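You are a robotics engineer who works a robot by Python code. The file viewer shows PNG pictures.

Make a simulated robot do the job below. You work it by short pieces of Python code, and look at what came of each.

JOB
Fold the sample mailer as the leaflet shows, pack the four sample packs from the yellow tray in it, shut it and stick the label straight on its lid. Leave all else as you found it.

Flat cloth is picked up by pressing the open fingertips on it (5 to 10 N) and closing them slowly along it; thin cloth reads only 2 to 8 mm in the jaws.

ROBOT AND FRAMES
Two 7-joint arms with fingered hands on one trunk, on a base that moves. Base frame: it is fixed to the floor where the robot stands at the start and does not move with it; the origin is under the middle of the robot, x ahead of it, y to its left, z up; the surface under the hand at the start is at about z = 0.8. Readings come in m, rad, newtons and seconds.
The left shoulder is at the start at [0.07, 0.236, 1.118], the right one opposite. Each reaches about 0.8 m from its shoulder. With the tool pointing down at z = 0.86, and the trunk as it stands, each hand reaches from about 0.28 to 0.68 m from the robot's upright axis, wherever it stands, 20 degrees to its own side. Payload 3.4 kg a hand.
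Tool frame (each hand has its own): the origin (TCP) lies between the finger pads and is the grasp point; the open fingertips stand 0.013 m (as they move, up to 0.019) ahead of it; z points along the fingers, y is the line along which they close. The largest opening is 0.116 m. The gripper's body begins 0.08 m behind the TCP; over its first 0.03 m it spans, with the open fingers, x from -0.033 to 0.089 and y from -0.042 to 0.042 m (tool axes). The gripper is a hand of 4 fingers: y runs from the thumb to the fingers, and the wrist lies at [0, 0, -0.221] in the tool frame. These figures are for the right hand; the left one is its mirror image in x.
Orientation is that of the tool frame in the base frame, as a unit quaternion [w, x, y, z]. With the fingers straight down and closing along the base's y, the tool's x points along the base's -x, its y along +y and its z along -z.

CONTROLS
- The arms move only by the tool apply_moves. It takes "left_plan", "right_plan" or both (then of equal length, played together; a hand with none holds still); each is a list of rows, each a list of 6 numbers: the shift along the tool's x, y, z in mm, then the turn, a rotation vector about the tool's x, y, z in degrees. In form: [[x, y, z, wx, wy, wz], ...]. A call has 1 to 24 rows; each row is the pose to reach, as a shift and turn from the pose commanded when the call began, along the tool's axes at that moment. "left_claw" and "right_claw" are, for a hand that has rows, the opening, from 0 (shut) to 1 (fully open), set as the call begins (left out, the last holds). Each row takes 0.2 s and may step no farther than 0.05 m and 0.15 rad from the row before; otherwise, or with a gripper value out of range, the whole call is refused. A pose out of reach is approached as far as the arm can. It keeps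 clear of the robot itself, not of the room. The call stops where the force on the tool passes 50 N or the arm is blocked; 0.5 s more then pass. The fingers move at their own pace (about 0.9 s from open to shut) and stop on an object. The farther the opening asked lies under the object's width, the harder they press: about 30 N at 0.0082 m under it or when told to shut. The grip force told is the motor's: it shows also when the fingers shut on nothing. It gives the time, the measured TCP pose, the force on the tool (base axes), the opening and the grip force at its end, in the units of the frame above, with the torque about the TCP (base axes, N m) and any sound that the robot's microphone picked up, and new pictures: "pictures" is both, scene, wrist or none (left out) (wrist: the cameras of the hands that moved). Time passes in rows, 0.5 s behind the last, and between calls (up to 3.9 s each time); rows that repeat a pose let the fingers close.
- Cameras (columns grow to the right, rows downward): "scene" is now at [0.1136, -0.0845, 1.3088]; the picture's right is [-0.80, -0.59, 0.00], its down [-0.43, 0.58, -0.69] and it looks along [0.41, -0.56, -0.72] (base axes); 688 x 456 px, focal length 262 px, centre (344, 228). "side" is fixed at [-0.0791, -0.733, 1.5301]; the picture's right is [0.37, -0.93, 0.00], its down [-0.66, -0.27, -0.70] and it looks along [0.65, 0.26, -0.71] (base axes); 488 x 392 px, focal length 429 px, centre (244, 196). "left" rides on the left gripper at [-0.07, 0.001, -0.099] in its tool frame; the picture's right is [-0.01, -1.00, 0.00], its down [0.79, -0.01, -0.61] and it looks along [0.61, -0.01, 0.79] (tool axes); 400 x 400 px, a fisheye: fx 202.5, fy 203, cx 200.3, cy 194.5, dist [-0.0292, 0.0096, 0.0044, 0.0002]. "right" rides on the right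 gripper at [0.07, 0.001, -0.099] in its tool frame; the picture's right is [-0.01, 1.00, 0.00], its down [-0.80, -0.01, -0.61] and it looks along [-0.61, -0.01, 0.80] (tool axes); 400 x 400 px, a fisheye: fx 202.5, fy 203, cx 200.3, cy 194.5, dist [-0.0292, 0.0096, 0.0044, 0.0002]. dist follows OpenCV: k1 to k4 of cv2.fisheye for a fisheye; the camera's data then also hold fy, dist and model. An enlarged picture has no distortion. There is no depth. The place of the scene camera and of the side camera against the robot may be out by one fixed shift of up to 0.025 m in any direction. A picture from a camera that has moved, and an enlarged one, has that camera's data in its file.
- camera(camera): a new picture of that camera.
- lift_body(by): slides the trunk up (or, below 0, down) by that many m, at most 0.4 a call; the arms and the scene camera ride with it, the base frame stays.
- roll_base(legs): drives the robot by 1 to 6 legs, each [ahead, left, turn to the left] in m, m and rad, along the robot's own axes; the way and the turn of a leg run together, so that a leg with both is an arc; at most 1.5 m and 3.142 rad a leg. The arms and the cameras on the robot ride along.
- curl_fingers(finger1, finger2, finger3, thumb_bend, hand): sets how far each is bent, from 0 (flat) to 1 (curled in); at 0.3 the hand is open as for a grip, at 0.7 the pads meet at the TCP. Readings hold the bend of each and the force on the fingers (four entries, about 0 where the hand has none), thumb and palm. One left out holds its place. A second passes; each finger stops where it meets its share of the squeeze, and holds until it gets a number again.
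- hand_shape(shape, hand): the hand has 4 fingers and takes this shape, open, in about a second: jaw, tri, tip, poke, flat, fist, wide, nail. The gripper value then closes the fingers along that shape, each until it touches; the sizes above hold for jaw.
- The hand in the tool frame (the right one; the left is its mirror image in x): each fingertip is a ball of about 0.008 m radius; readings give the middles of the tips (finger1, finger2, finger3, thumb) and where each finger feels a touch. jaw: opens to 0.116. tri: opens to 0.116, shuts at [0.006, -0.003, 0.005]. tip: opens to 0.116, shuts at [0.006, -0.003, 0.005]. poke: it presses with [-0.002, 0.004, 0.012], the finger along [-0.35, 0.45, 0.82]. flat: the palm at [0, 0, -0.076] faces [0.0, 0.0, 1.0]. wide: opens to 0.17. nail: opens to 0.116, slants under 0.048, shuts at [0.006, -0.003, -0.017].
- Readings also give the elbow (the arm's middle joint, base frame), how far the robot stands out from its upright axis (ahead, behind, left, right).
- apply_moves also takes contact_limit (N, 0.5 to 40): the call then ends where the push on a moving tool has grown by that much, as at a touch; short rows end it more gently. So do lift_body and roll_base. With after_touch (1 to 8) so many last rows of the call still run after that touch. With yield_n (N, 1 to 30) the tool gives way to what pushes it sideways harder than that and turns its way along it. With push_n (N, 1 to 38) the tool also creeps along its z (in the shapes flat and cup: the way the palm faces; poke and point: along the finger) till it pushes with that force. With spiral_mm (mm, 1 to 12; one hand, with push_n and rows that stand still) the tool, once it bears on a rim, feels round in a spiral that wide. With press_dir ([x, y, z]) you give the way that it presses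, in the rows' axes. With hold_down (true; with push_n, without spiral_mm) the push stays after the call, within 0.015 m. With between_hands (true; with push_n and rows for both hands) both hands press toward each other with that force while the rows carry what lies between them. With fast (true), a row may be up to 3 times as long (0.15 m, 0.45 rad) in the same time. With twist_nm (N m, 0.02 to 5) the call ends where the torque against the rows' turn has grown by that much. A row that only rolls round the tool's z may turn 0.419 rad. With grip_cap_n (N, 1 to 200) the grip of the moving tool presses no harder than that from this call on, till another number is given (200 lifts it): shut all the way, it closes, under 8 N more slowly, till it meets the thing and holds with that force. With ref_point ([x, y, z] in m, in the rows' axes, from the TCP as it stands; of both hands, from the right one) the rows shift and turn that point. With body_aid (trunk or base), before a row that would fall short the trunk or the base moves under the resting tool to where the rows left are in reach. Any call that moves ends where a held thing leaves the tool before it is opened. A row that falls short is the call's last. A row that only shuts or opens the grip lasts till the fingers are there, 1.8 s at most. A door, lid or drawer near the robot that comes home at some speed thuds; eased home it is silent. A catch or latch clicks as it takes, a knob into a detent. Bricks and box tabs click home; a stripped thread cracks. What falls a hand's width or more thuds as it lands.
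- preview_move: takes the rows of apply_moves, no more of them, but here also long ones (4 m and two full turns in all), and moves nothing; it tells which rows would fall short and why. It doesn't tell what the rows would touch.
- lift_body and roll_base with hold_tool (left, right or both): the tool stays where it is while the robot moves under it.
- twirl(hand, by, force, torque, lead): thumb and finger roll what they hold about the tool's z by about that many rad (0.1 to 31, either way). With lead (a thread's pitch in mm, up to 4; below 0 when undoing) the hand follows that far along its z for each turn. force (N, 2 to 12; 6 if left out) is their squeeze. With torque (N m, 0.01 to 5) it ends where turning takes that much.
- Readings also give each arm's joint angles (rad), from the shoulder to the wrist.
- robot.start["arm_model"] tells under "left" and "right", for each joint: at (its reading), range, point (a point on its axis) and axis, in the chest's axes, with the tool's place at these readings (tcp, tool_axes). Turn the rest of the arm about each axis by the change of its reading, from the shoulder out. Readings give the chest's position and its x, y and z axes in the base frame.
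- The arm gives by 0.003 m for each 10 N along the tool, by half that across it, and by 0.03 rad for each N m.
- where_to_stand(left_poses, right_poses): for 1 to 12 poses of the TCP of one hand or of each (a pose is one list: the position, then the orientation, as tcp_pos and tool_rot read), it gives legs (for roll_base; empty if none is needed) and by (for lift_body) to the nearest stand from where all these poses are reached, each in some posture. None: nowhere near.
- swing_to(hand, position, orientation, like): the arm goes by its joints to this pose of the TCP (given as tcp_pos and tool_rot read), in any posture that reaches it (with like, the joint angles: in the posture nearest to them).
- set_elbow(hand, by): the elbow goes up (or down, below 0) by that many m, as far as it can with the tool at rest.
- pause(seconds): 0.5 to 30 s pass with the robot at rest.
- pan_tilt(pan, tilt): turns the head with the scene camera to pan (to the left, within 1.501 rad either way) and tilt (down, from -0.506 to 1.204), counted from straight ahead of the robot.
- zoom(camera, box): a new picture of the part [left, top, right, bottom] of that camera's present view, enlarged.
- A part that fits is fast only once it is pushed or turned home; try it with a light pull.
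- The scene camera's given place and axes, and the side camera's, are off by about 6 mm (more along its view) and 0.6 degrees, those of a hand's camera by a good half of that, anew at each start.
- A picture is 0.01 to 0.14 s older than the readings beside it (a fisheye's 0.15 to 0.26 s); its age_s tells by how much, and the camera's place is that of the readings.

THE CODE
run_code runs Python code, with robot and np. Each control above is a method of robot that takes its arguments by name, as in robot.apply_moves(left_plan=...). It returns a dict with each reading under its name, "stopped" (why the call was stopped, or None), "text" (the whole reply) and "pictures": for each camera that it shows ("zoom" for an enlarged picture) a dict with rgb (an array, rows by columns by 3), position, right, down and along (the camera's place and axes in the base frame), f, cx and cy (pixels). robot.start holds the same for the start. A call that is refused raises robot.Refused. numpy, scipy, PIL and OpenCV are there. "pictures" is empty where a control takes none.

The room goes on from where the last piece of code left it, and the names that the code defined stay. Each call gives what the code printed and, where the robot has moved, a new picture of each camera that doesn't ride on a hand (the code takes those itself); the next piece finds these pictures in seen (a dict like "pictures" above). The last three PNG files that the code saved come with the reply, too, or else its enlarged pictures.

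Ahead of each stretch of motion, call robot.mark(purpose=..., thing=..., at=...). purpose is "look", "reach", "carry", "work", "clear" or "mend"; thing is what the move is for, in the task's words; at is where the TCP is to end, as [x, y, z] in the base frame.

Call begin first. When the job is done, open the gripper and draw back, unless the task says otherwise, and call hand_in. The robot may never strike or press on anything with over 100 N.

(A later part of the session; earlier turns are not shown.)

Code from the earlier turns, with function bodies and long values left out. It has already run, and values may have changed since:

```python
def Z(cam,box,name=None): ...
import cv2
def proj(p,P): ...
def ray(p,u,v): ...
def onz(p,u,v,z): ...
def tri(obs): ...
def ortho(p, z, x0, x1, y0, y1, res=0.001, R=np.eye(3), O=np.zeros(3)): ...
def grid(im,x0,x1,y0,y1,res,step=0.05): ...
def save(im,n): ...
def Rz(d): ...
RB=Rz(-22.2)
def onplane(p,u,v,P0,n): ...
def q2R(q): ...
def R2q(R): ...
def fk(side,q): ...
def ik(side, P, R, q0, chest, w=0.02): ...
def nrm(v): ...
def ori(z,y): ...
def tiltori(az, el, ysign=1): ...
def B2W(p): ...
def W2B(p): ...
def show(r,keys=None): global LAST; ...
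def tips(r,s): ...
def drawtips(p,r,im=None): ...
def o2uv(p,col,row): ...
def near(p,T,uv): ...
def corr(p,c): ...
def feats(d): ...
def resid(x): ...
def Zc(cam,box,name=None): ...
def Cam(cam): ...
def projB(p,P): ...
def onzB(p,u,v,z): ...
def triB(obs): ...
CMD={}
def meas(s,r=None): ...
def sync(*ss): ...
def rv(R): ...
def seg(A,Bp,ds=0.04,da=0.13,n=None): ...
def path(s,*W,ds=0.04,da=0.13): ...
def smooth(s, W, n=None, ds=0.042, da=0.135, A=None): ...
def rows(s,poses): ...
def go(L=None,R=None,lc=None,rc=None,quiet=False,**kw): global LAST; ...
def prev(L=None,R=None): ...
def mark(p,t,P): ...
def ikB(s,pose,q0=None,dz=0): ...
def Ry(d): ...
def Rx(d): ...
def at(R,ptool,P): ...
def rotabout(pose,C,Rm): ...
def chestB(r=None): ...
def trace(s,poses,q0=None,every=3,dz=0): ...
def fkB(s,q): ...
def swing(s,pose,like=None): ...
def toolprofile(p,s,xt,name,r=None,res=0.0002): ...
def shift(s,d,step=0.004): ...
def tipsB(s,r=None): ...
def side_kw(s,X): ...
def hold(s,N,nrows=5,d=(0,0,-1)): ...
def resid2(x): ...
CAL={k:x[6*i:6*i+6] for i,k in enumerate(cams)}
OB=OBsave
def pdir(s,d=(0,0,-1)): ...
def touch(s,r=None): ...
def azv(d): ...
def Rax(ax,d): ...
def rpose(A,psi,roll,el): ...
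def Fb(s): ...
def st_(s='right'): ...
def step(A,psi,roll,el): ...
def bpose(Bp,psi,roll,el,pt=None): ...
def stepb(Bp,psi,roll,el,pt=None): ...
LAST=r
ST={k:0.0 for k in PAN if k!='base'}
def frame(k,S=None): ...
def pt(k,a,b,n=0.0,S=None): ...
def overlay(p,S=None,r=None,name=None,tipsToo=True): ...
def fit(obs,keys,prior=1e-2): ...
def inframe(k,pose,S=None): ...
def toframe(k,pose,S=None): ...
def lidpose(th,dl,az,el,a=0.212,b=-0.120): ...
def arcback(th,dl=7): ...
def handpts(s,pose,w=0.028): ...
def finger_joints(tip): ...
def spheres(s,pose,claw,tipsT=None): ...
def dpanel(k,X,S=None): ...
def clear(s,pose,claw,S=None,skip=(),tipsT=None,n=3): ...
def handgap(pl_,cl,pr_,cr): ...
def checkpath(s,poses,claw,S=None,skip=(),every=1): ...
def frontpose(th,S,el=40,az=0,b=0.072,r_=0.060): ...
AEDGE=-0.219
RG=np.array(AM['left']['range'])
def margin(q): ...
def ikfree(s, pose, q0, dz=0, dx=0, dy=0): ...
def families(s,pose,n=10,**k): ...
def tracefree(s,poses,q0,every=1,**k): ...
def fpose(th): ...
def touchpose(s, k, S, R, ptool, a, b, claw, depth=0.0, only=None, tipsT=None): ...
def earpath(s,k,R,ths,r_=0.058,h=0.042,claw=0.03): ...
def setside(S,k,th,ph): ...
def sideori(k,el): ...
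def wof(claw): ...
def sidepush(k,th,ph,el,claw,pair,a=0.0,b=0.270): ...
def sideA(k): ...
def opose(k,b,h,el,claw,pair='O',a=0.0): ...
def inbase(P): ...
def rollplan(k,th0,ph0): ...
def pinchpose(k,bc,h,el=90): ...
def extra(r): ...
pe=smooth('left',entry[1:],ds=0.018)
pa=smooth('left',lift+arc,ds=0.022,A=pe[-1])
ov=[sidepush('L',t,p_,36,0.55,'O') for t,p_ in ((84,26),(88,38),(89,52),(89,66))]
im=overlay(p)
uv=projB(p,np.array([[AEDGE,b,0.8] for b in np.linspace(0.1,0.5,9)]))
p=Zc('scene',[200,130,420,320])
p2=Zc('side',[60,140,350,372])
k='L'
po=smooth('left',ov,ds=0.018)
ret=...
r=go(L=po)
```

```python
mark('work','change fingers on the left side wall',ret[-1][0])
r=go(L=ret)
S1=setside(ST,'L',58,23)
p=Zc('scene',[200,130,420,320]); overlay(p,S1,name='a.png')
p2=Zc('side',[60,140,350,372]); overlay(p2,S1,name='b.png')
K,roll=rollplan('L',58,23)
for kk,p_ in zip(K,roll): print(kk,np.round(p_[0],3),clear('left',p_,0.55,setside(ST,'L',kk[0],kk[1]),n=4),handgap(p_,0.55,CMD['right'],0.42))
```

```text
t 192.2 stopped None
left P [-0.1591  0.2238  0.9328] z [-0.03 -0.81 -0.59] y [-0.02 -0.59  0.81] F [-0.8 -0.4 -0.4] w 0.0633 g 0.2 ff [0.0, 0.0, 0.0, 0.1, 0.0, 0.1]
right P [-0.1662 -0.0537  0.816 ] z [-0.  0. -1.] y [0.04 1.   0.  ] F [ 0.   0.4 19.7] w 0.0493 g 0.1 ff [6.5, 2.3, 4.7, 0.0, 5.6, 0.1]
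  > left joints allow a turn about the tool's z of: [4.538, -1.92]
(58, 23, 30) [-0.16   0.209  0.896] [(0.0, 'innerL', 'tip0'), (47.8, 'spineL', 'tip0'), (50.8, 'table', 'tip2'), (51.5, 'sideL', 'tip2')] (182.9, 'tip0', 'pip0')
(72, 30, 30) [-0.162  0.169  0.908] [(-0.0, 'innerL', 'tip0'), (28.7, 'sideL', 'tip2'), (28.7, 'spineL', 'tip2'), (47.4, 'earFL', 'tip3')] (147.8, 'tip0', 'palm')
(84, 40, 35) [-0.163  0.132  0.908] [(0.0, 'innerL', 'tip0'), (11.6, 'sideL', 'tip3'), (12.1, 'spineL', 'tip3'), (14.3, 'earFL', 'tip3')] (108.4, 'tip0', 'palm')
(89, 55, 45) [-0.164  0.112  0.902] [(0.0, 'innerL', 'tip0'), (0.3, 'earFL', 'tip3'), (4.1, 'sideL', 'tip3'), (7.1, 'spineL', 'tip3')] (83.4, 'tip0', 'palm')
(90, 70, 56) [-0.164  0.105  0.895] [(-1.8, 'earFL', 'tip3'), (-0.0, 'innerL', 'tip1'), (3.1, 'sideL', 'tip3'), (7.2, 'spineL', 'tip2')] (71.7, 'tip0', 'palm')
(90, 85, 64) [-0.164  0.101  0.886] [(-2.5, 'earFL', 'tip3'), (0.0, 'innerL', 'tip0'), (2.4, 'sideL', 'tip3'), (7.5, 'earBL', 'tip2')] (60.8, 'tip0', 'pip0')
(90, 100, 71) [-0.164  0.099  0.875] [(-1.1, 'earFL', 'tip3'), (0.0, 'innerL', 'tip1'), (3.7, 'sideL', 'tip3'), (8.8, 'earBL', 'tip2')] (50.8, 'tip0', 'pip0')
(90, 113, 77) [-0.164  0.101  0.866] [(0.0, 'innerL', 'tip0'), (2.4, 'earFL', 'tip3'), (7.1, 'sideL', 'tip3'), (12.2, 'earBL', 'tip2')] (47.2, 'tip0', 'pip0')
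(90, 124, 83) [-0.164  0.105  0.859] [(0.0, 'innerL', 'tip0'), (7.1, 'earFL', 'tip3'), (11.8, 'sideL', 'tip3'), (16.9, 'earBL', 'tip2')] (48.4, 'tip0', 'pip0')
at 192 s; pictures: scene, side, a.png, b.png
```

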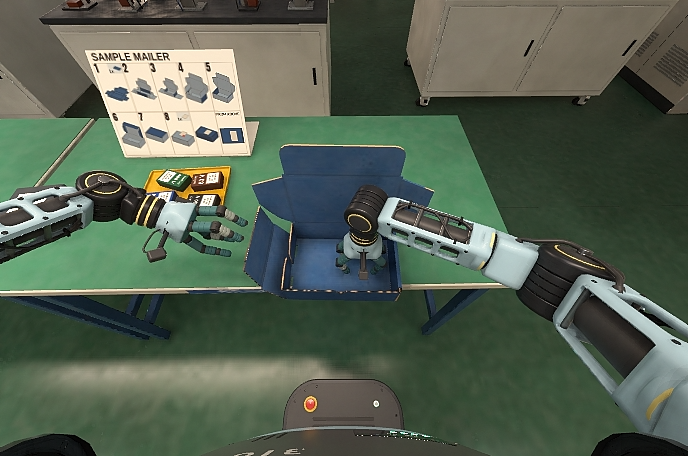

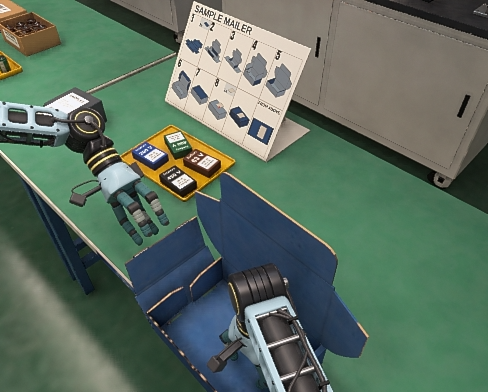

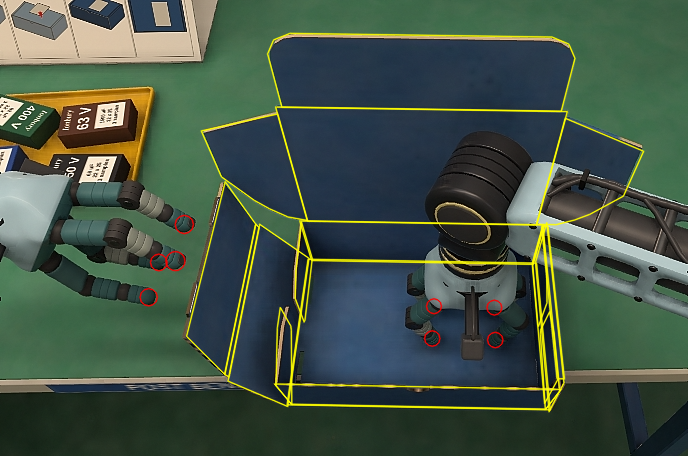

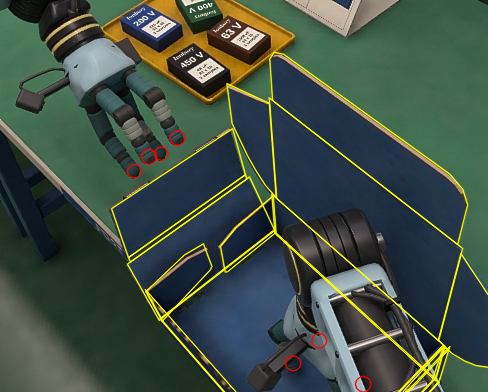

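```python
pre=(roll[0][0]+np.array([0,0.012,0.006]),roll[0][1])
p1=smooth('left',[pre]+roll[1:7],ds=0.018,da=0.11)
print(len(p1))
mark('work','roll the left inner wall in',roll[-1][0])
r=go(L=p1)
if not r['stopped']:
    p2_=smooth('left',roll[7:],ds=0.018,da=0.11)
    r=go(L=p2_,contact_limit=9)
S1=setside(ST,'L',90,124)
p=Zc('scene',[240,170,400,320]); overlay(p,S1,name='a.png')
p2=Zc('side',[110,210,290,372]); overlay(p2,S1,name='b.png')
```

```text
13
t 195.4 stopped None
left P [-0.1639  0.1001  0.8758] z [-0.01 -0.33 -0.95] y [-0.04 -0.94  0.33] F [ 0.7 -0.2  3.2] w 0.0641 g 0.0 ff [0.7, 1.3, 0.0, 0.1, 0.0, 0.0]
right P [-0.1662 -0.0543  0.8159] z [ 0.   -0.01 -1.  ] y [ 0.04  1.   -0.01] F [-1.1 -0.2 19.9] w 0.0464 g 0.0 ff [0.1, 2.9, 7.0, 0.0, 8.9, 0.1]
  > left joints allow a turn about the tool's z of: [5.411, -0.698]
t 196.7 stopped None
left P [-0.165   0.1045  0.8596] z [-0.   -0.13 -0.99] y [-0.03 -0.99  0.13] F [ 0.9 -0.7  2.7] w 0.064 g 0.0 ff [1.3, 1.4, 0.1, 0.0, 0.1, 0.1]
right P [-0.1654 -0.0535  0.8164] z [ 0.  0. -1.] y [0.04 1.   0.  ] F [-0.1  2.8 21.3] w 0.0499 g 0.0 ff [1.3, 5.9, 5.2, 0.0, 8.5, 0.1]
  > left joints allow a turn about the tool's z of: [5.585, -0.349]
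at 197 s; pictures: scene, side, a.png, b.png
```

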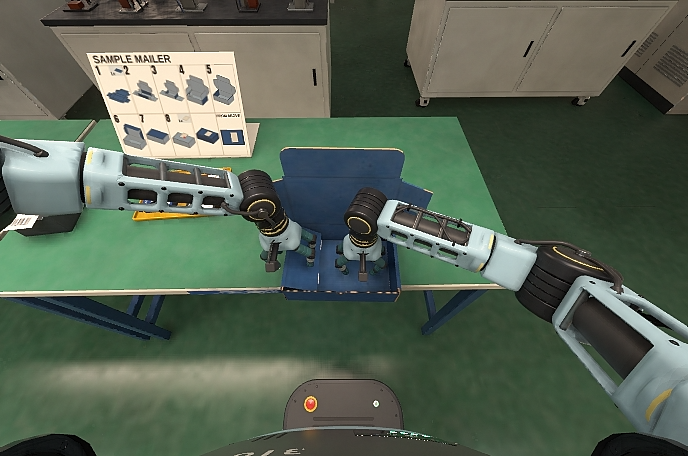

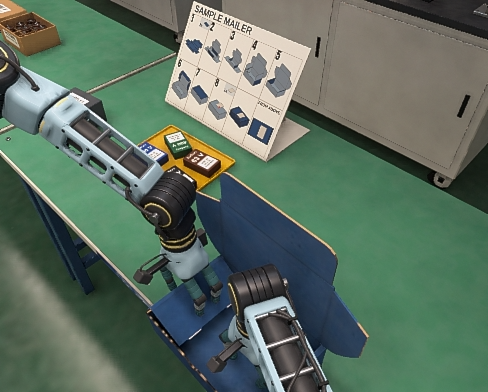

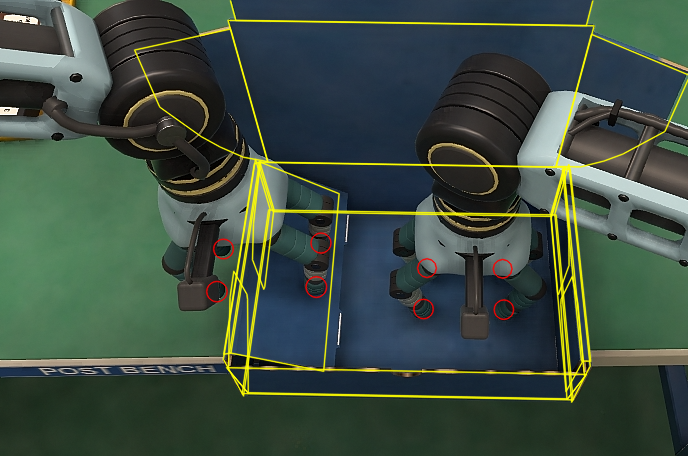

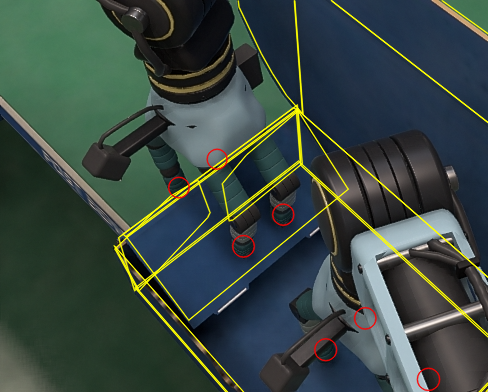

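```python
mark('work','press the left inner wall home',pinchpose('L',.125,.025)[0])
for cl,bc,h in ((0.40,.112,.042),(0.25,.120,.030),(0.14,.125,.025)):
    pp=smooth('left',[pinchpose('L',bc,h)],ds=0.010,da=0.06)
    r=go(L=pp,lc=cl,grip_cap_n=25,contact_limit=14)
    print(r.get('sound'), [l for l in r['text'].split('\n') if 'sound' in l.lower() or 'click' in l.lower()])
    if r['stopped']: break
S1=setside(ST,'L',90,175)
p=Zc('scene',[240,170,400,320]); overlay(p,S1,name='a.png')
p2=Zc('side',[110,210,290,372]); save(p2['rgb'],'b.png')
```

```text
t 198.1 stopped None
left P [-0.1628  0.1023  0.8465] z [-0. -0. -1.] y [-0.04 -1.    0.  ] F [ 0.2 -2.1  1.4] w 0.0436 g 0.2 ff [1.5, 1.2, 0.0, 0.0, 0.0, 0.1]
right P [-0.1652 -0.0537  0.8167] z [ 0. -0. -1.] y [ 0.04  1.   -0.  ] F [ 1.2  2.6 20.2] w 0.0476 g 0.1 ff [0.1, 5.8, 3.8, 0.0, 10.6, 0.1]
  > left joints allow a turn about the tool's z of: [5.76, -0.175]
None []
t 199.3 stopped None
left P [-0.1637  0.1121  0.8351] z [-0. -0. -1.] y [-0.04 -1.    0.  ] F [-0.1 -1.   2.5] w 0.0288 g 0.0 ff [1.1, 1.1, 0.0, 0.0, 0.1, 0.0]
right P [-0.1653 -0.054   0.8167] z [ 0.  0. -1.] y [0.04 1.   0.  ] F [ 0.5  2.8 21.1] w 0.048 g 0.0 ff [1.3, 7.2, 3.4, 0.0, 9.2, 0.0]
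  > left joints allow a turn about the tool's z of: [5.76, -0.175]
None []
t 200.4 stopped None
left P [-0.1635  0.1177  0.8273] z [-0. -0. -1.] y [-0.04 -1.    0.  ] F [-1.  -1.5  0.2] w 0.0192 g 20.6 ff [18.6, 19.5, 20.9, 0.0, 15.3, 0.0]
right P [-0.1652 -0.0537  0.8166] z [-0. -0. -1.] y [ 0.04  1.   -0.  ] F [-0.6  0.5 21.2] w 0.0489 g 0.1 ff [2.6, 4.1, 4.8, 0.1, 10.3, 0.0]
  > left joints allow a turn about the tool's z of: [5.76, -0.175]
None []
at 200 s; pictures: scene, side, a.png, b.png
```

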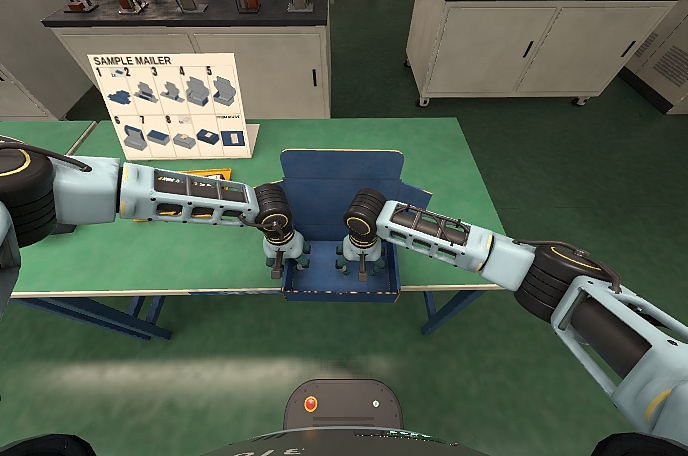

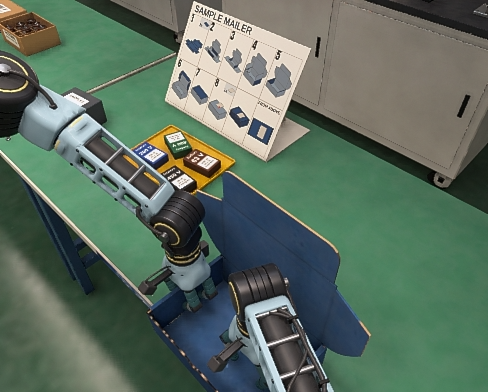

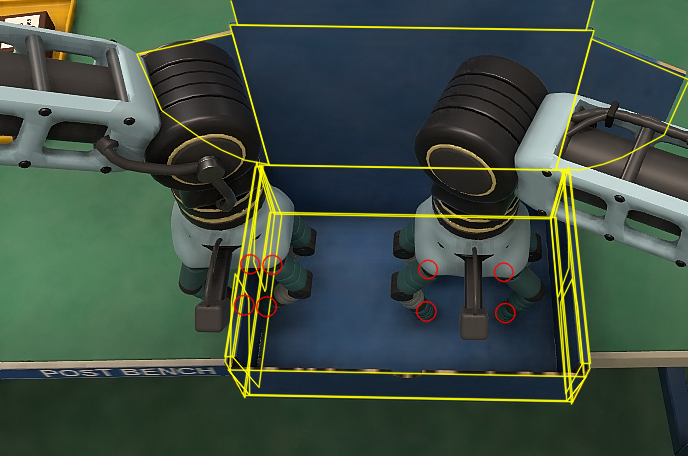

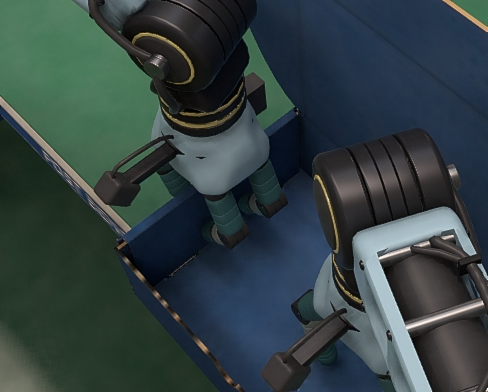

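```python
p2=Zc('side',[150,270,230,350]); save(p2['rgb'],'a.png')
r=go(L=[CMD['left']]*3,lc=0.0,grip_cap_n=28)
print(r['text'])
p2=Zc('side',[150,270,230,350]); save(p2['rgb'],'b.png')
p=Zc('scene',[260,240,340,310]); save(p['rgb'],'c.png')
```

```text
t 201.6 stopped None
left P [-0.1629  0.1173  0.8282] z [ 0. -0. -1.] y [-0.04 -1.    0.  ] F [-0.5  1.1  0.3] w 0.0166 g 27.8 ff [20.1, 20.7, 22.6, 0.0, 19.2, 0.1]
right P [-0.1657 -0.0536  0.8159] z [ 0. -0. -1.] y [ 0.04  1.   -0.  ] F [ 0.2  0.7 19.5] w 0.0436 g 0.0 ff [3.9, 2.6, 4.8, 0.0, 7.5, 0.0]
  > left joints allow a turn about the tool's z of: [5.76, -0.175]
time: 201.6
left_tcp_pos: [0.2855, -0.4711, 0.8282]
left_tool_rot: [0.002, 0.978, -0.21, 0.0]
left_contact_force: [0.0, 1.2, 0.3]
left_mean force: [-0.12, 2.37, 0.25]
left_torque: [-0.02, 0.0, 0.04]
left_gripper_width: 0.0166
left_grasp_force: 27.8
left_shape: jaw
left_bend: [0.69, 0.69, 0.71, 0.66]
left_finger forces: [20.1, 20.7, 22.6, 0.0, 19.2, 0.1]
left_fingertips: [[-0.0187, 0.0112, 0.002], [0.0193, 0.0107, 0.0016], [0.0185, -0.0089, 0.0012], [-0.0187, -0.0087, 0.0007]]
left_touch: [[-0.0193, 0.0069, 0.0021], [0.0187, 0.0062, 0.0015], [0.0191, -0.0023, 0.0014], [-0.0194, -0.0026, 0.001]]
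left_joint angles: [1.555, 0.525, -2.169, 1.696, -1.676, 0.972, 2.758]
left_elbow: [0.2628, -0.2221, 1.2234]
right_tcp_pos: [0.2184, -0.6283, 0.8159]
right_tool_rot: [0.0, 0.212, 0.977, -0.002]
right_contact_force: [0.5, 0.6, 19.5]
right_mean force: [0.71, -0.57, 18.43]
right_still pressing with: 20
right_torque: [-0.13, 0.13, 0.0]
right_gripper_width: 0.0436
right_grasp_force: 0.0
right_shape: jaw
right_bend: [0.57, 0.57, 0.56, 0.54]
right_finger forces: [3.9, 2.6, 4.8, 0.0, 7.5, 0.0]
right_fingertips: [[0.0192, 0.0281, 0.0038], [-0.0194, 0.0286, 0.0035], [-0.0189, -0.0281, 0.0046], [0.0187, -0.0291, 0.0039]]
right_touch: [[0.019, 0.0297, 0.0129], [-0.0183, 0.0294, 0.0139], [-0.0183, -0.0304, 0.0131], [0.0188, -0.0317, 0.0128]]
right_joint angles: [0.869, 0.34, -1.339, 1.51, 0.916, -1.501, -0.431]
right_elbow: [-0.0266, -0.8072, 1.0739]
left joints allow a turn about the tool's z of: [5.76, -0.175]
trunk travel left (down, up): [-0.75, 0.19]
robot x, y, heading: [-0.1677, -0.422, -0.402]
stands out: [0.481, 0.263, 0.429, 0.368]
chest position: [-0.164, -0.4213, 1.2426]
chest axes: [[0.9197, -0.3925, -0.0008], [0.3925, 0.9197, -0.0013], [0.0013, 0.0009, 1.0]]
head pan, tilt: [0.0, 0.977]
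at 202 s; pictures: scene, side, a.png, b.png, c.png
```

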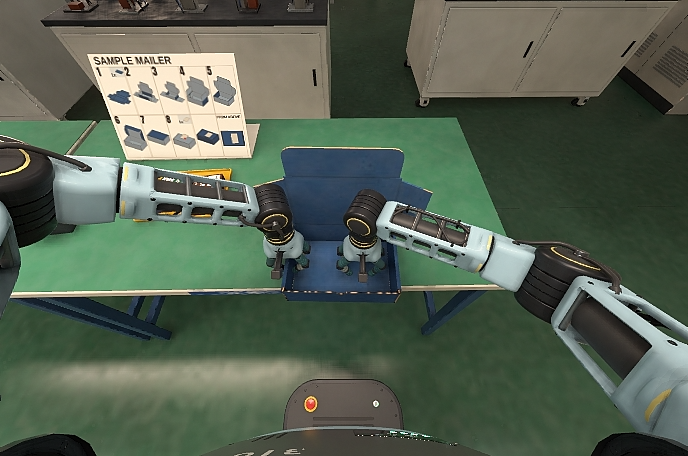

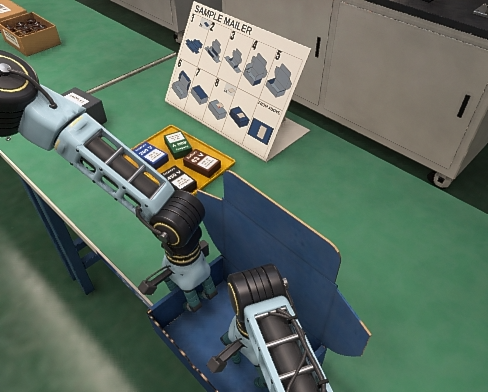

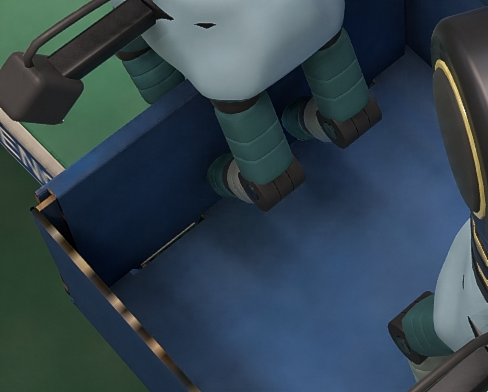

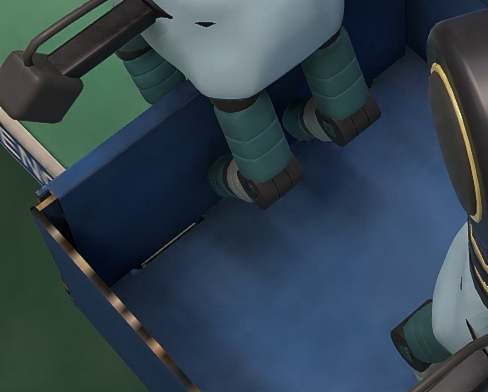

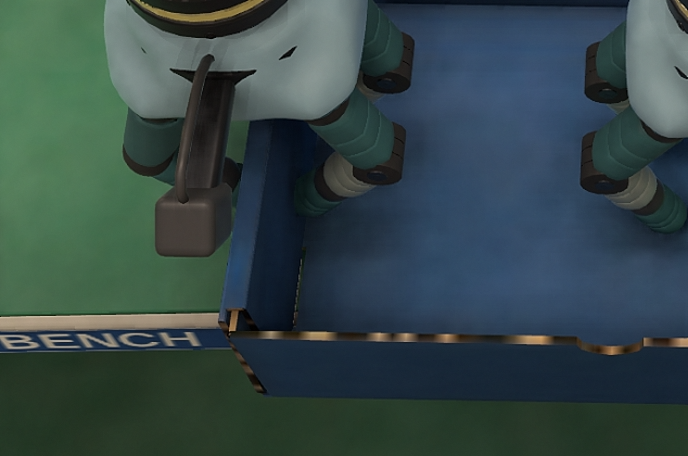

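```python
print(CAL, OB, RB)
p=Zc('side',[110,115,250,215]); save(p['rgb'],'a.png')
p2=Zc('side',[20,70,130,150]); save(p2['rgb'],'b.png')
```

```text
{'scene': array([-0.00072902, -0.0055994 , -0.00102613, -0.00297497,  0.00188084,
        0.00150685]), 'side': array([-0.00654476, -0.00610094, -0.01804613,  0.00155656,  0.0011155 ,
       -0.001996  ]), 'left': array([ 0.0013483 , -0.0019743 , -0.00053964,  0.00103312, -0.00122991,
        0.00105264]), 'right': array([ 0.00203899,  0.00287354, -0.00404567, -0.00274366,  0.00198246,
       -0.00140356])} [ 0.39201176 -0.64129718  0.        ] [[ 0.92587058  0.37784079  0.        ]
 [-0.37784079  0.92587058 -0.        ]
 [-0.          0.          1.        ]]
at 202 s; pictures: a.png, b.png
```

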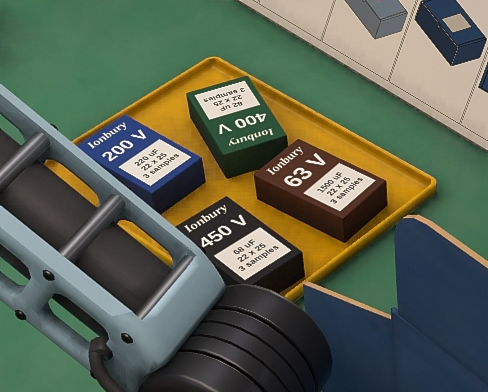

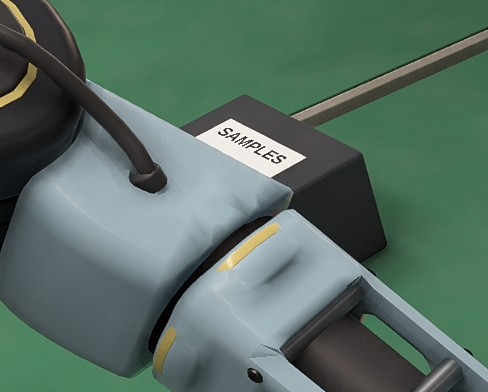

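```python
zt=0.833
C={'brown':[(255,175),(301,139),(387,181),(343,219)],'green':[(188,94),(245,76),(288,135),(226,158)],'blue':[(74,140),(126,113),(202,156),(153,192)],'black':[(174,226),(225,196),(303,254),(258,285)]}
for k_,c in C.items():
    X=np.array([onzB(p,u,v,zt) for u,v in c]); print(k_,np.round(X.mean(0),3),np.round([np.linalg.norm(X[i]-X[(i+1)%4]) for i in range(4)],3),np.round(X[:,:2],3).tolist())
print('tray',[np.round(onzB(p,u,v,0.812),3) for u,v in ((212,57),(438,184))])
print('label',[np.round(onzB(p2,u,v,0.87),3) for u,v in ((231,119),(305,157),(246,95),(362,153))])
print(chestB())
print(RG)
print(robot.start['arm_model']['left'])
```

```text
brown [0.117 0.397 0.833] [0.052 0.083 0.051 0.083] [[0.085, 0.435], [0.137, 0.442], [0.148, 0.36], [0.098, 0.352]]
green [0.121 0.5   0.833] [0.048 0.085 0.052 0.087] [[0.112, 0.547], [0.158, 0.533], [0.133, 0.453], [0.083, 0.465]]
blue [0.043 0.52  0.833] [0.047 0.083 0.051 0.091] [[0.016, 0.564], [0.064, 0.562], [0.072, 0.48], [0.021, 0.473]]
black [0.032 0.389 0.833] [0.046 0.087 0.042 0.089] [[0.009, 0.433], [0.055, 0.432], [0.054, 0.345], [0.012, 0.344]]
tray [array([0.173, 0.597, 0.812]), array([0.189, 0.348, 0.812])]
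label [array([0.026, 0.86 , 0.87 ]), array([0.036, 0.786, 0.87 ]), array([0.049, 0.88 , 0.87 ]), array([0.064, 0.764, 0.87 ])]
(array([-0.59791884, -0.00639501,  1.2426    ]), array([[ 9.99825686e-01,  1.59040329e-02,  8.63575052e-04],
       [-1.59040329e-02,  9.99825686e-01,  1.32447655e-03],
       [-8.00000000e-04, -1.30000000e-03,  1.00000000e+00]]))
[[-1.15192  2.96706]
 [-0.40143  2.56563]
 [-2.56563  2.56563]
 [ 0.03491  2.51327]
 [-2.86234  2.86234]
 [-2.00713  2.00713]
 [-3.00197  3.00197]]
{'at': [1.738, -0.03299, -1.36956, 1.02992, -1.52646, 1.82195, -0.48538], 'range': [[-1.15192, 2.96706], [-0.40143, 2.56563], [-2.56563, 2.56563], [0.03491, 2.51327], [-2.86234, 2.86234], [-2.00713, 2.00713], [-3.00197, 3.00197]], 'point': [[0.0674, 0.1713, -0.0001], [0.0674, 0.2382, -0.0002], [0.1483, 0.2355, 0.0136], [0.335, 0.2012, 0.0515], [0.404, 0.1317, 0.0773], [0.4971, -0.0449, 0.1295], [0.4973, -0.0451, 0.0745]], 'axis': [[0.0, -1.0, 0.0019], [-0.1687, 0.0018, 0.9857], [-0.9851, 0.0326, -0.1687], [0.1588, -0.2016, -0.9665], [-0.451, 0.856, -0.2527], [0.8844, 0.4667, 0.0022], [-0.0039, 0.0028, 1.0]], 'slides': [False, False, False, False, False, False, False], 'tcp': [0.4979, -0.0456, -0.092], 'tool_axes': [[-1.0, -0.0001, -0.0039], [-0.0001, 1.0, -0.0028], [0.0039, -0.0028, -1.0]]}
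at 202 s; pictures: none, as the robot has not moved
```

```python
def downori(yaw,tilt=0,s='left'):
    # hand pointing down; yaw 0: camera toward the robot (-a), jaw along b; tilt>0: fingers point forward
    R0=ori([0,0,-1],[0,-1,0] if s=='left' else [0,1,0])
    return Ry(-tilt)@Rz(yaw)@R0
print(downori(0,10)[:,2], downori(0)[:,0])
PL,RL=meas('left')
BOXT=np.array([-0.115,0.10]); dyaw=-ST['yaw']
c0=np.array([ST['a'],ST['b'],0]); c1=np.array([*BOXT,0])
slide=(Rz(dyaw)@(PL-c0)+c1,Rz(dyaw)@RL)
print(slide[0])
q=tracefree('left',smooth('left',[slide],ds=0.03),LAST['left_joint angles'])
for (ar,br,dz) in ((-0.46,0.22,0),(-0.46,0.22,-0.08),(-0.48,0.25,-0.08)):
    print('stand',ar,br,dz)
    kw=dict(dx=ar+0.598,dy=br+0.006,dz=dz)
    for nm,P,R in (('up',[-0.115,0.225,0.93],downori(0)),('brown',[0.117,0.397,0.825],downori(90)),('brown-',[0.117,0.397,0.825],downori(-90)),('BR',[-0.097,0.048,0.822],downori(90)),('BR-',[-0.097,0.048,0.822],downori(-90)),('green',[0.121,0.5,0.825],downori(-17,8)),('BL',[-0.097,0.152,0.822],downori(0,8)),('black',[0.032,0.389,0.825],downori(0)),('FR',[-0.155,0.048,0.822],downori(0)),('blue',[0.043,0.52,0.825],downori(0))):
        qq,e,el=ikfree('left',(np.array(P),R),q,**kw); print('  ',nm,np.round(qq,2),round(e,3),round(margin(qq),2),np.round(el,2))
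```

```text
[ 0.17364818  0.         -0.98480775] [1. 0. 0.]
[-0.11433555  0.22500897  0.8282    ]
    0 [ 1.16  0.7  -1.65  1.67 -1.93  1.27  2.6 ] 0.001 0.4 [-0.32  0.38  1.15]
    1 [ 0.89  0.73 -1.28  1.64 -2.08  1.42  2.45] 0.0 0.56 [-0.35  0.39  1.11]
    2 [ 0.88  0.76 -1.24  1.59 -2.06  1.42  2.37] 0.0 0.59 [-0.35  0.4   1.11]
    3 [ 0.86  0.78 -1.19  1.54 -2.05  1.41  2.29] 0.0 0.6 [-0.36  0.4   1.11]
stand -0.46 0.22 0
   up [ 0.83  0.31 -1.19  1.96 -2.2   1.9   2.99] 0.001 0.01 [-0.18  0.51  1.07]
   brown [ 1.19 -0.03 -0.18  0.04 -2.85  1.36  2.99] 0.52 0.01 [-0.12  0.44  1.17]
   brown- [ 1.02  0.34 -1.18  0.89 -2.09  1.4   0.51] 0.0 0.61 [-0.15  0.52  1.11]
   BR [ 0.98 -0.35 -1.57  0.95  1.   -1.42  1.35] 0.001 0.06 [-0.18  0.33  1.1 ]
   BR- [ 0.99 -0.34 -1.58  0.95 -2.13  1.41  1.36] 0.001 0.06 [-0.18  0.33  1.11]
   green [ 0.98  0.66 -1.2   1.12 -2.04  1.23  1.72] 0.0 0.78 [-0.19  0.6   1.12]
   BL [ 0.73  0.08 -1.38  1.57 -2.54  1.61  2.96] 0.001 0.05 [-0.2   0.45  1.04]
   black [ 0.98  0.63 -1.34  1.46 -2.03  1.39  2.41] 0.0 0.6 [-0.19  0.59  1.11]
   FR [ 0.73 -0.3  -1.42  1.19 -2.46  1.6   2.99] 0.001 0.01 [-0.22  0.35  1.06]
   blue [ 0.82  0.84 -1.08  1.4  -2.03  1.39  2.07] 0.0 0.62 [-0.23  0.64  1.11]
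stand -0.46 0.22 -0.08
   up [ 0.97  0.3  -1.08  2.02 -1.98  2.    2.99] 0.193 0.01 [-0.16  0.51  1.02]
   brown [ 1.33 -0.04 -0.2   0.04 -2.85  1.59  2.99] 0.666 0.01 [-0.12  0.43  1.12]
   brown- [ 1.32  0.48 -1.52  1.1  -1.74  1.41  0.64] 0.0 0.59 [-0.14  0.55  1.1 ]
   BR [ 0.01 -0.39 -0.47  1.68 -2.85  1.53  2.99] 1.964 0.01 [-0.36  0.34  0.91]
   BR- [ 1.27 -0.3  -1.66  1.15 -1.84  1.46  1.49] 0.001 0.11 [-0.15  0.35  1.08]
   green [ 1.05  0.74 -1.13  1.3  -2.02  1.42  1.77] 0.0 0.59 [-0.19  0.62  1.06]
   BL [ 0.82  0.07 -1.29  1.73 -2.45  1.82  2.99] 0.001 0.01 [-0.18  0.45  0.98]
   black [ 1.26  0.72 -1.52  1.61 -1.81  1.44  2.49] 0.0 0.51 [-0.17  0.61  1.09]
   FR [ 0.73 -0.32 -1.26  1.36 -2.51  1.85  2.99] 0.002 0.01 [-0.22  0.34  0.98]
   blue [ 1.19  0.98 -1.41  1.56 -1.78  1.41  2.17] 0.0 0.59 [-0.22  0.66  1.1 ]
stand -0.48 0.25 -0.08
   up [ 1.02  0.17 -1.11  1.85 -2.02  2.    2.99] 0.108 0.01 [-0.17  0.5   1.03]
   brown [ 1.33 -0.08 -0.18  0.04 -2.85  1.5   2.99] 0.623 0.01 [-0.14  0.45  1.13]
   brown- [ 1.33  0.32 -1.51  0.89 -1.74  1.41  0.59] 0.0 0.59 [-0.15  0.54  1.1 ]
   BR [ 0.1  -0.39 -0.52  1.56 -2.85  1.42  2.99] 2.048 0.01 [-0.36  0.37  0.92]
   BR- [ 1.21 -0.39 -1.57  0.96 -1.93  1.45  1.38] 0.109 0.01 [-0.18  0.35  1.08]
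   green [ 1.11  0.62 -1.17  1.17 -2.03  1.41  1.78] 0.0 0.59 [-0.19  0.62  1.07]
   BL [ 0.92 -0.02 -1.34  1.55 -2.38  1.74  2.99] 0.001 0.01 [-0.19  0.45  1.  ]
   black [ 1.29  0.59 -1.53  1.48 -1.8   1.43  2.49] 0.0 0.51 [-0.17  0.61  1.09]
   FR [ 0.9  -0.39 -1.34  1.16 -2.34  1.69  2.99] 0.068 0.01 [-0.22  0.35  1.02]
   blue [ 1.24  0.86 -1.45  1.47 -1.78  1.42  2.2 ] 0.0 0.59 [-0.22  0.67  1.1 ]
at 202 s; pictures: none, as the robot has not moved
```

```python
for (ar,br,dz,ba,bb) in ((-0.46,0.10,0,-0.07,0.09),(-0.46,0.10,-0.05,-0.07,0.09),(-0.46,0.08,-0.05,-0.07,0.10),(-0.47,0.10,-0.05,-0.05,0.10)):
    print('stand',ar,br,dz,'box',ba,bb)
    kw=dict(dx=ar+0.598,dy=br+0.006,dz=dz)
    for nm,P,R in (('brown-',[0.117,0.397,0.825],downori(-82)),('BR-',[ba+0.018,bb-0.052,0.822],downori(-90)),('green',[0.121,0.5,0.825],downori(-17,8)),('BL',[ba+0.018,bb+0.052,0.822],downori(0,8)),('black',[0.032,0.389,0.825],downori(0)),('FR',[ba-0.04,bb-0.052,0.822],downori(0)),('blue',[0.043,0.52,0.825],downori(0)),('FL',[ba-0.04,bb+0.052,0.822],downori(0)),('FLup',[ba-0.04,bb+0.052,0.93],downori(0))):
        qq,e,el=ikfree('left',(np.array(P),R),q,**kw); print('  ',nm,np.round(qq,2),round(e,3),round(margin(qq),2),np.round(el,2))
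print(robot.start['text'][:1500])
```

```text
stand -0.46 0.1 0 box -0.07 0.09
   brown- [ 1.06  0.58 -1.27  0.89 -1.91  1.32  0.45] 0.0 0.69 [-0.17  0.46  1.13]
   BR- [ 1.05  0.06 -1.58  1.32 -2.07  1.41  1.32] 0.0 0.46 [-0.15  0.32  1.11]
   green [ 0.92  0.75 -1.03  0.92 -2.    1.21  1.38] 0.0 0.8 [-0.2   0.5   1.12]
   BL [ 0.71  0.42 -1.26  1.75 -2.48  1.56  2.77] 0.001 0.23 [-0.21  0.42  1.05]
   black [ 0.8   0.85 -1.09  1.47 -2.04  1.4   2.12] 0.0 0.61 [-0.23  0.52  1.11]
   FR [ 0.73  0.09 -1.33  1.54 -2.42  1.65  2.9 ] 0.001 0.1 [-0.2   0.33  1.04]
   blue [ 0.76  0.95 -0.95  1.21 -1.95  1.35  1.74] 0.0 0.66 [-0.25  0.54  1.12]
   FL [ 0.63  0.43 -1.23  1.85 -2.41  1.66  2.81] 0.001 0.19 [-0.23  0.42  1.04]
   FLup [ 0.91  0.47 -1.25  2.04 -2.1   1.81  2.99] 0.001 0.01 [-0.18  0.43  1.09]
stand -0.46 0.1 -0.05 box -0.07 0.09
   brown- [ 1.15  0.66 -1.3   1.04 -1.86  1.41  0.51] 0.0 0.6 [-0.17  0.48  1.1 ]
   BR- [ 1.23  0.09 -1.65  1.43 -1.9   1.42  1.4 ] 0.0 0.49 [-0.13  0.33  1.1 ]
   green [ 0.95  0.83 -0.98  1.06 -2.    1.33  1.43] 0.0 0.68 [-0.21  0.52  1.09]
   BL [ 0.78  0.43 -1.22  1.86 -2.39  1.67  2.81] 0.001 0.19 [-0.2   0.42  1.01]
   black [ 1.01  0.95 -1.26  1.58 -1.89  1.42  2.19] 0.0 0.59 [-0.23  0.54  1.1 ]
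   FR [ 0.79  0.09 -1.29  1.65 -2.35  1.77  2.95] 0.001 0.05 [-0.19  0.33  1.  ]
   blue [ 0.88  1.05 -1.03  1.32 -1.87  1.42  1.79] 0.0 0.59 [-0.25  0.56  1.1 ]
   FL [ 0.7   0.44 -1.19  1.96 -2.32  1.77  2.87] 0.001 0.14 [-0.21  0.43  1.  ]
   FLup [ 0.89  0.41 -1.08  2.08 -2.06  2.    2.99] 0.009 0.01 [-0.18  0.42  1.04]
stand -0.46 0.08 -0.05 box -0.07 0.1
   brown- [ 1.14  0.69 -1.28  1.02 -1.86  1.41  0.46] 0.0 0.6 [-0.17  0.47  1.1 ]
   BR- [ 1.24  0.19 -1.66  1.53 -1.89  1.41  1.4 ] 0.0 0.6 [-0.13  0.34  1.1 ]
   green [ 0.95  0.83 -0.94  1.01 -2.    1.33  1.36] 0.0 0.68 [-0.21  0.5   1.09]
   BL [ 0.76  0.53 -1.19  1.92 -2.38  1.66  2.78] 0.001 0.22 [-0.21  0.43  1.02]
   black [ 0.99  0.98 -1.24  1.56 -1.88  1.41  2.14] 0.0 0.6 [-0.23  0.53  1.1 ]
   FR [ 0.75  0.19 -1.25  1.75 -2.36  1.79  2.92] 0.001 0.08 [-0.19  0.34  1.  ]
   blue [ 0.87  1.06 -1.01  1.27 -1.87  1.41  1.73] 0.0 0.59 [-0.26  0.54  1.1 ]
   FL [ 0.68  0.55 -1.16  2.02 -2.29  1.76  2.83] 0.001 0.17 [-0.22  0.43  1.01]
   FLup [ 0.95  0.55 -1.12  2.15 -1.98  1.92  2.99] 0.002 0.01 [-0.18  0.43  1.06]
stand -0.47 0.1 -0.05 box -0.05 0.1
   brown- [ 1.16  0.62 -1.29  0.95 -1.87  1.41  0.47] 0.0 0.6 [-0.17  0.47  1.1 ]
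   BR- [ 1.25  0.09 -1.65  1.33 -1.86  1.4   1.3 ] 0.0 0.49 [-0.14  0.33  1.1 ]
   green [ 0.97  0.78 -0.96  0.98 -2.03  1.34  1.39] 0.0 0.67 [-0.21  0.51  1.09]
   BL [ 0.83  0.44 -1.22  1.76 -2.35  1.63  2.74] 0.001 0.26 [-0.2   0.42  1.03]
   black [ 1.04  0.92 -1.28  1.52 -1.88  1.41  2.17] 0.0 0.59 [-0.23  0.53  1.1 ]
   FR [ 0.84  0.11 -1.27  1.58 -2.31  1.73  2.88] 0.001 0.12 [-0.19  0.33  1.01]
   blue [ 0.93  1.02 -1.08  1.26 -1.86  1.41  1.78] 0.0 0.6 [-0.25  0.55  1.1 ]
   FL [ 0.76  0.45 -1.18  1.87 -2.27  1.73  2.8 ] 0.001 0.2 [-0.21  0.43  1.01]
   FLup [ 1.18  0.52 -1.32  2.   -1.86  1.76  2.99] 0.002 0.01 [-0.16  0.44  1.1 ]
time: 0.0
left_tcp_pos: [0.5028, -0.0498, 1.0244]
left_tool_rot: [0.0, 0.0, 1.0, 0.001]
left_contact_force: [0.7, -0.2, -0.3]
left_torque: [0.01, -0.02, -0.01]
left_gripper_width: 0.1157
left_grasp_force: 0.0
left_shape: jaw
left_bend: [0.3, 0.3, 0.3, 0.3]
left_finger forces: [0.0, 0.0, 0.1, 0.0, 0.1, 0.1]
left_fingertips: [[-0.0194, 0.0658, 0.0053], [0.0195, 0.0667, 0.0051], [0.0194, -0.0667, 0.0057], [-0.0184, -0.0659, 0.0048]]
left_joint angles: [1.738, -0.033, -1.37, 1.03, -1.527, 1.822, -0.485]
left_elbow: [0.339, 0.1983, 1.1689]
right_tcp_pos: [0.3355, -0.4698, 0.9216]
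right_tool_rot: [0.0, 0.002, 1.0, 0.0]
right_contact_force: [-0.1, -0.4, 0.2]
right_torque: [0.01, 0.01, 0.0]
right_gripper_width: 0.1159
right_grasp_force: 0.1
right_shape: jaw
right_bend: [0.3, 0.3, 0.3, 0.3]
right_finger forces: [0.0, 0.1, 0.0, 0.0, 0.0, 0.1]
right_fingertips: [[0.0193, 0.0668, 0.0049], [-0.0195, 0.0659, 0.0051], [-0.0189, -0.066, 0.0052], [0.0184, -0.0659, 0.0044]]
right_joint angles: [0.442, 2.061, -0.642, 2.037, 1.911, -1.251, -1.415]
right_elbow: [0.0415, -0.4851, 1.2293]
trunk travel left (down, up): [-0.625, 0.315]
robot x, y, heading: [0.0005, -0.0021, -0.0]
stands out: [0.598, 0.263, 0.289, 0.554]
chest position: [0.0023, -0.0011, 1.1198]
chest axes: [[1.0, 0.0, -0.0023], [0.0, 1.0, 0.0019], [0.0023, -0.0019, 1.0]]
head pan, tilt: [-0.935, 0.803]
at 202 s; pictures: none, as the robot has not moved
```

```python
PL,RL=CMD['left']
BOXT=np.array([-0.075,0.09]); dyaw=-ST['yaw']
c0=np.array([ST['a'],ST['b'],0]); c1=np.array([*BOXT,0])
slide=(Rz(dyaw)@(PL-c0)+c1,Rz(dyaw)@RL)
PR,RR=CMD['right']
pr=smooth('right',[(PR+[-0.004,0,0.05],RR),(PR+[-0.012,-0.008,0.105],RR),(np.array([-0.22,-0.17,0.965]),RR),(np.array([-0.25,-0.30,0.97]),RR)],ds=0.03)
ps=smooth('left',[slide],ds=0.016)
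pl=[CMD['left']]*4+ps
print(len(pr),len(pl))
checkpath('right',pr,0.42,every=1)
tracefree('right',pr,LAST['right_joint angles'],every=4); tracefree('left',ps,LAST['left_joint angles'],every=4)
prev(L=pl,R=pr)
```

```text
13 13
0 [-0.168 -0.054  0.844] [(13.7, 'innerR', 'pip2'), (13.7, 'spineR', 'pip2')]
1 [-0.171 -0.054  0.872] [(23.4, 'lid', 'box'), (24.4, 'tuck', 'wrist')]
2 [-0.175 -0.058  0.902] [(26.4, 'lid', 'box'), (27.4, 'tuck', 'wrist')]
3 [-0.179 -0.064  0.924] [(30.7, 'lid', 'box'), (33.9, 'tuck', 'box')]
4 [-0.187 -0.08   0.938] [(37.8, 'lid', 'box'), (37.9, 'tuck', 'box')]
5 [-0.198 -0.105  0.95 ] [(47.0, 'tuck', 'box'), (47.4, 'lid', 'box')]
6 [-0.209 -0.135  0.959] [(54.6, 'dustR', 'box'), (57.8, 'lid', 'box')]
7 [-0.218 -0.164  0.964] [(60.7, 'dustR', 'box'), (69.9, 'spineR', 'tip0')]
8 [-0.226 -0.19   0.966] [(65.9, 'dustR', 'box'), (74.8, 'sideR', 'tip0')]
9 [-0.233 -0.217  0.968] [(75.8, 'dustR', 'box'), (86.7, 'sideR', 'tip0')]
10 [-0.239 -0.244  0.969] [(91.9, 'dustR', 'box'), (104.0, 'sideR', 'tip0')]
11 [-0.245 -0.272  0.97 ] [(105.8, 'dustR', 'pip1'), (124.8, 'sideR', 'tip0')]
12 [-0.25 -0.3   0.97] [(119.6, 'dustR', 'pip1'), (148.2, 'sideR', 'tip0')]
    0 [ 1.1   0.39 -1.55  1.58  1.13 -1.41 -0.33] 0.0 0.59 [-0.3  -0.32  1.13]
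    4 [ 1.45  0.54 -1.7   1.86  1.42 -1.42 -0.21] 0.0 0.59 [-0.29 -0.36  1.21]
    8 [ 1.58  0.99 -1.77  2.19  1.46 -1.41 -0.34] 0.0 0.33 [-0.36 -0.46  1.24]
    12 [ 1.67  1.41 -1.87  2.28  1.46 -1.41 -0.67] 0.0 0.24 [-0.47 -0.51  1.24]
    0 [ 1.03  0.66 -1.49  1.67 -2.02  1.37  2.59] 0.002 0.41 [-0.32  0.37  1.12]
    4 [ 0.94  0.67 -1.3   1.52 -2.05  1.42  2.39] 0.0 0.59 [-0.33  0.38  1.11]
    8 [ 0.97  0.66 -1.26  1.33 -2.01  1.39  2.22] 0.0 0.62 [-0.33  0.37  1.12]
every row is in reach
left fingertips at the last pose, as now bent (base frame): [[0.383, -0.417, 0.827], [0.418, -0.432, 0.827], [0.425, -0.414, 0.828], [0.39, -0.4, 0.828]]
right fingertips at the last pose, as now bent (base frame): [[0.041, -0.792, 0.958], [0.075, -0.808, 0.958], [0.052, -0.859, 0.958], [0.017, -0.844, 0.958]]
at 202 s; pictures: scene, side
```

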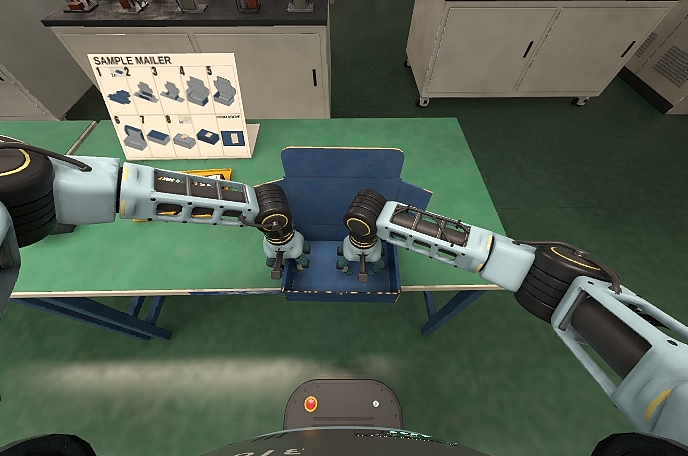

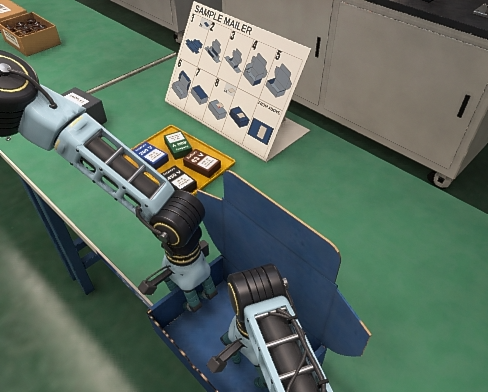

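```python
pr=smooth('right',[(PR+[-0.004,0,0.05],RR),(PR+[-0.012,-0.008,0.105],RR),(np.array([-0.205,-0.17,0.96]),RR),(np.array([-0.225,-0.30,0.96]),RR)],n=13)
mark('carry','slide the mailer fully onto the table',slide[0])
r=go(L=pl,R=pr)
ST.update(a=BOXT[0],b=BOXT[1],yaw=0.0,earBL=90,earFL=90); ST=setside(ST,'L',90,180)
p=Zc('scene',[170,110,400,300]); overlay(p,name='a.png')
p2=Zc('side',[90,110,390,370]); overlay(p2,name='b.png')
```

```text
OFF right [ 0.001  -0.0005 -0.009 ] [ 0.003 -0.005 -0.002]
t 205.6 stopped None
left P [-0.0743  0.2143  0.8293] z [-0. -0. -1.] y [-0. -1.  0.] F [ 0.6 -1.2  0. ] w 0.0169 g 28.2 ff [19.8, 23.1, 23.0, 0.0, 19.4, 0.0]
right P [-0.224  -0.3005  0.951 ] z [-0.  0. -1.] y [0.04 1.   0.  ] F [-0.5 -0.5  0.7] w 0.0489 g 0.1 ff [0.0, 0.0, 0.0, 0.0, 0.1, 0.0]
  > left joints allow a turn about the tool's z of: [5.236, -0.698]
  > right joints allow a turn about the tool's z of: [3.665, -2.269]
at 206 s; pictures: scene, side, a.png, b.png
```

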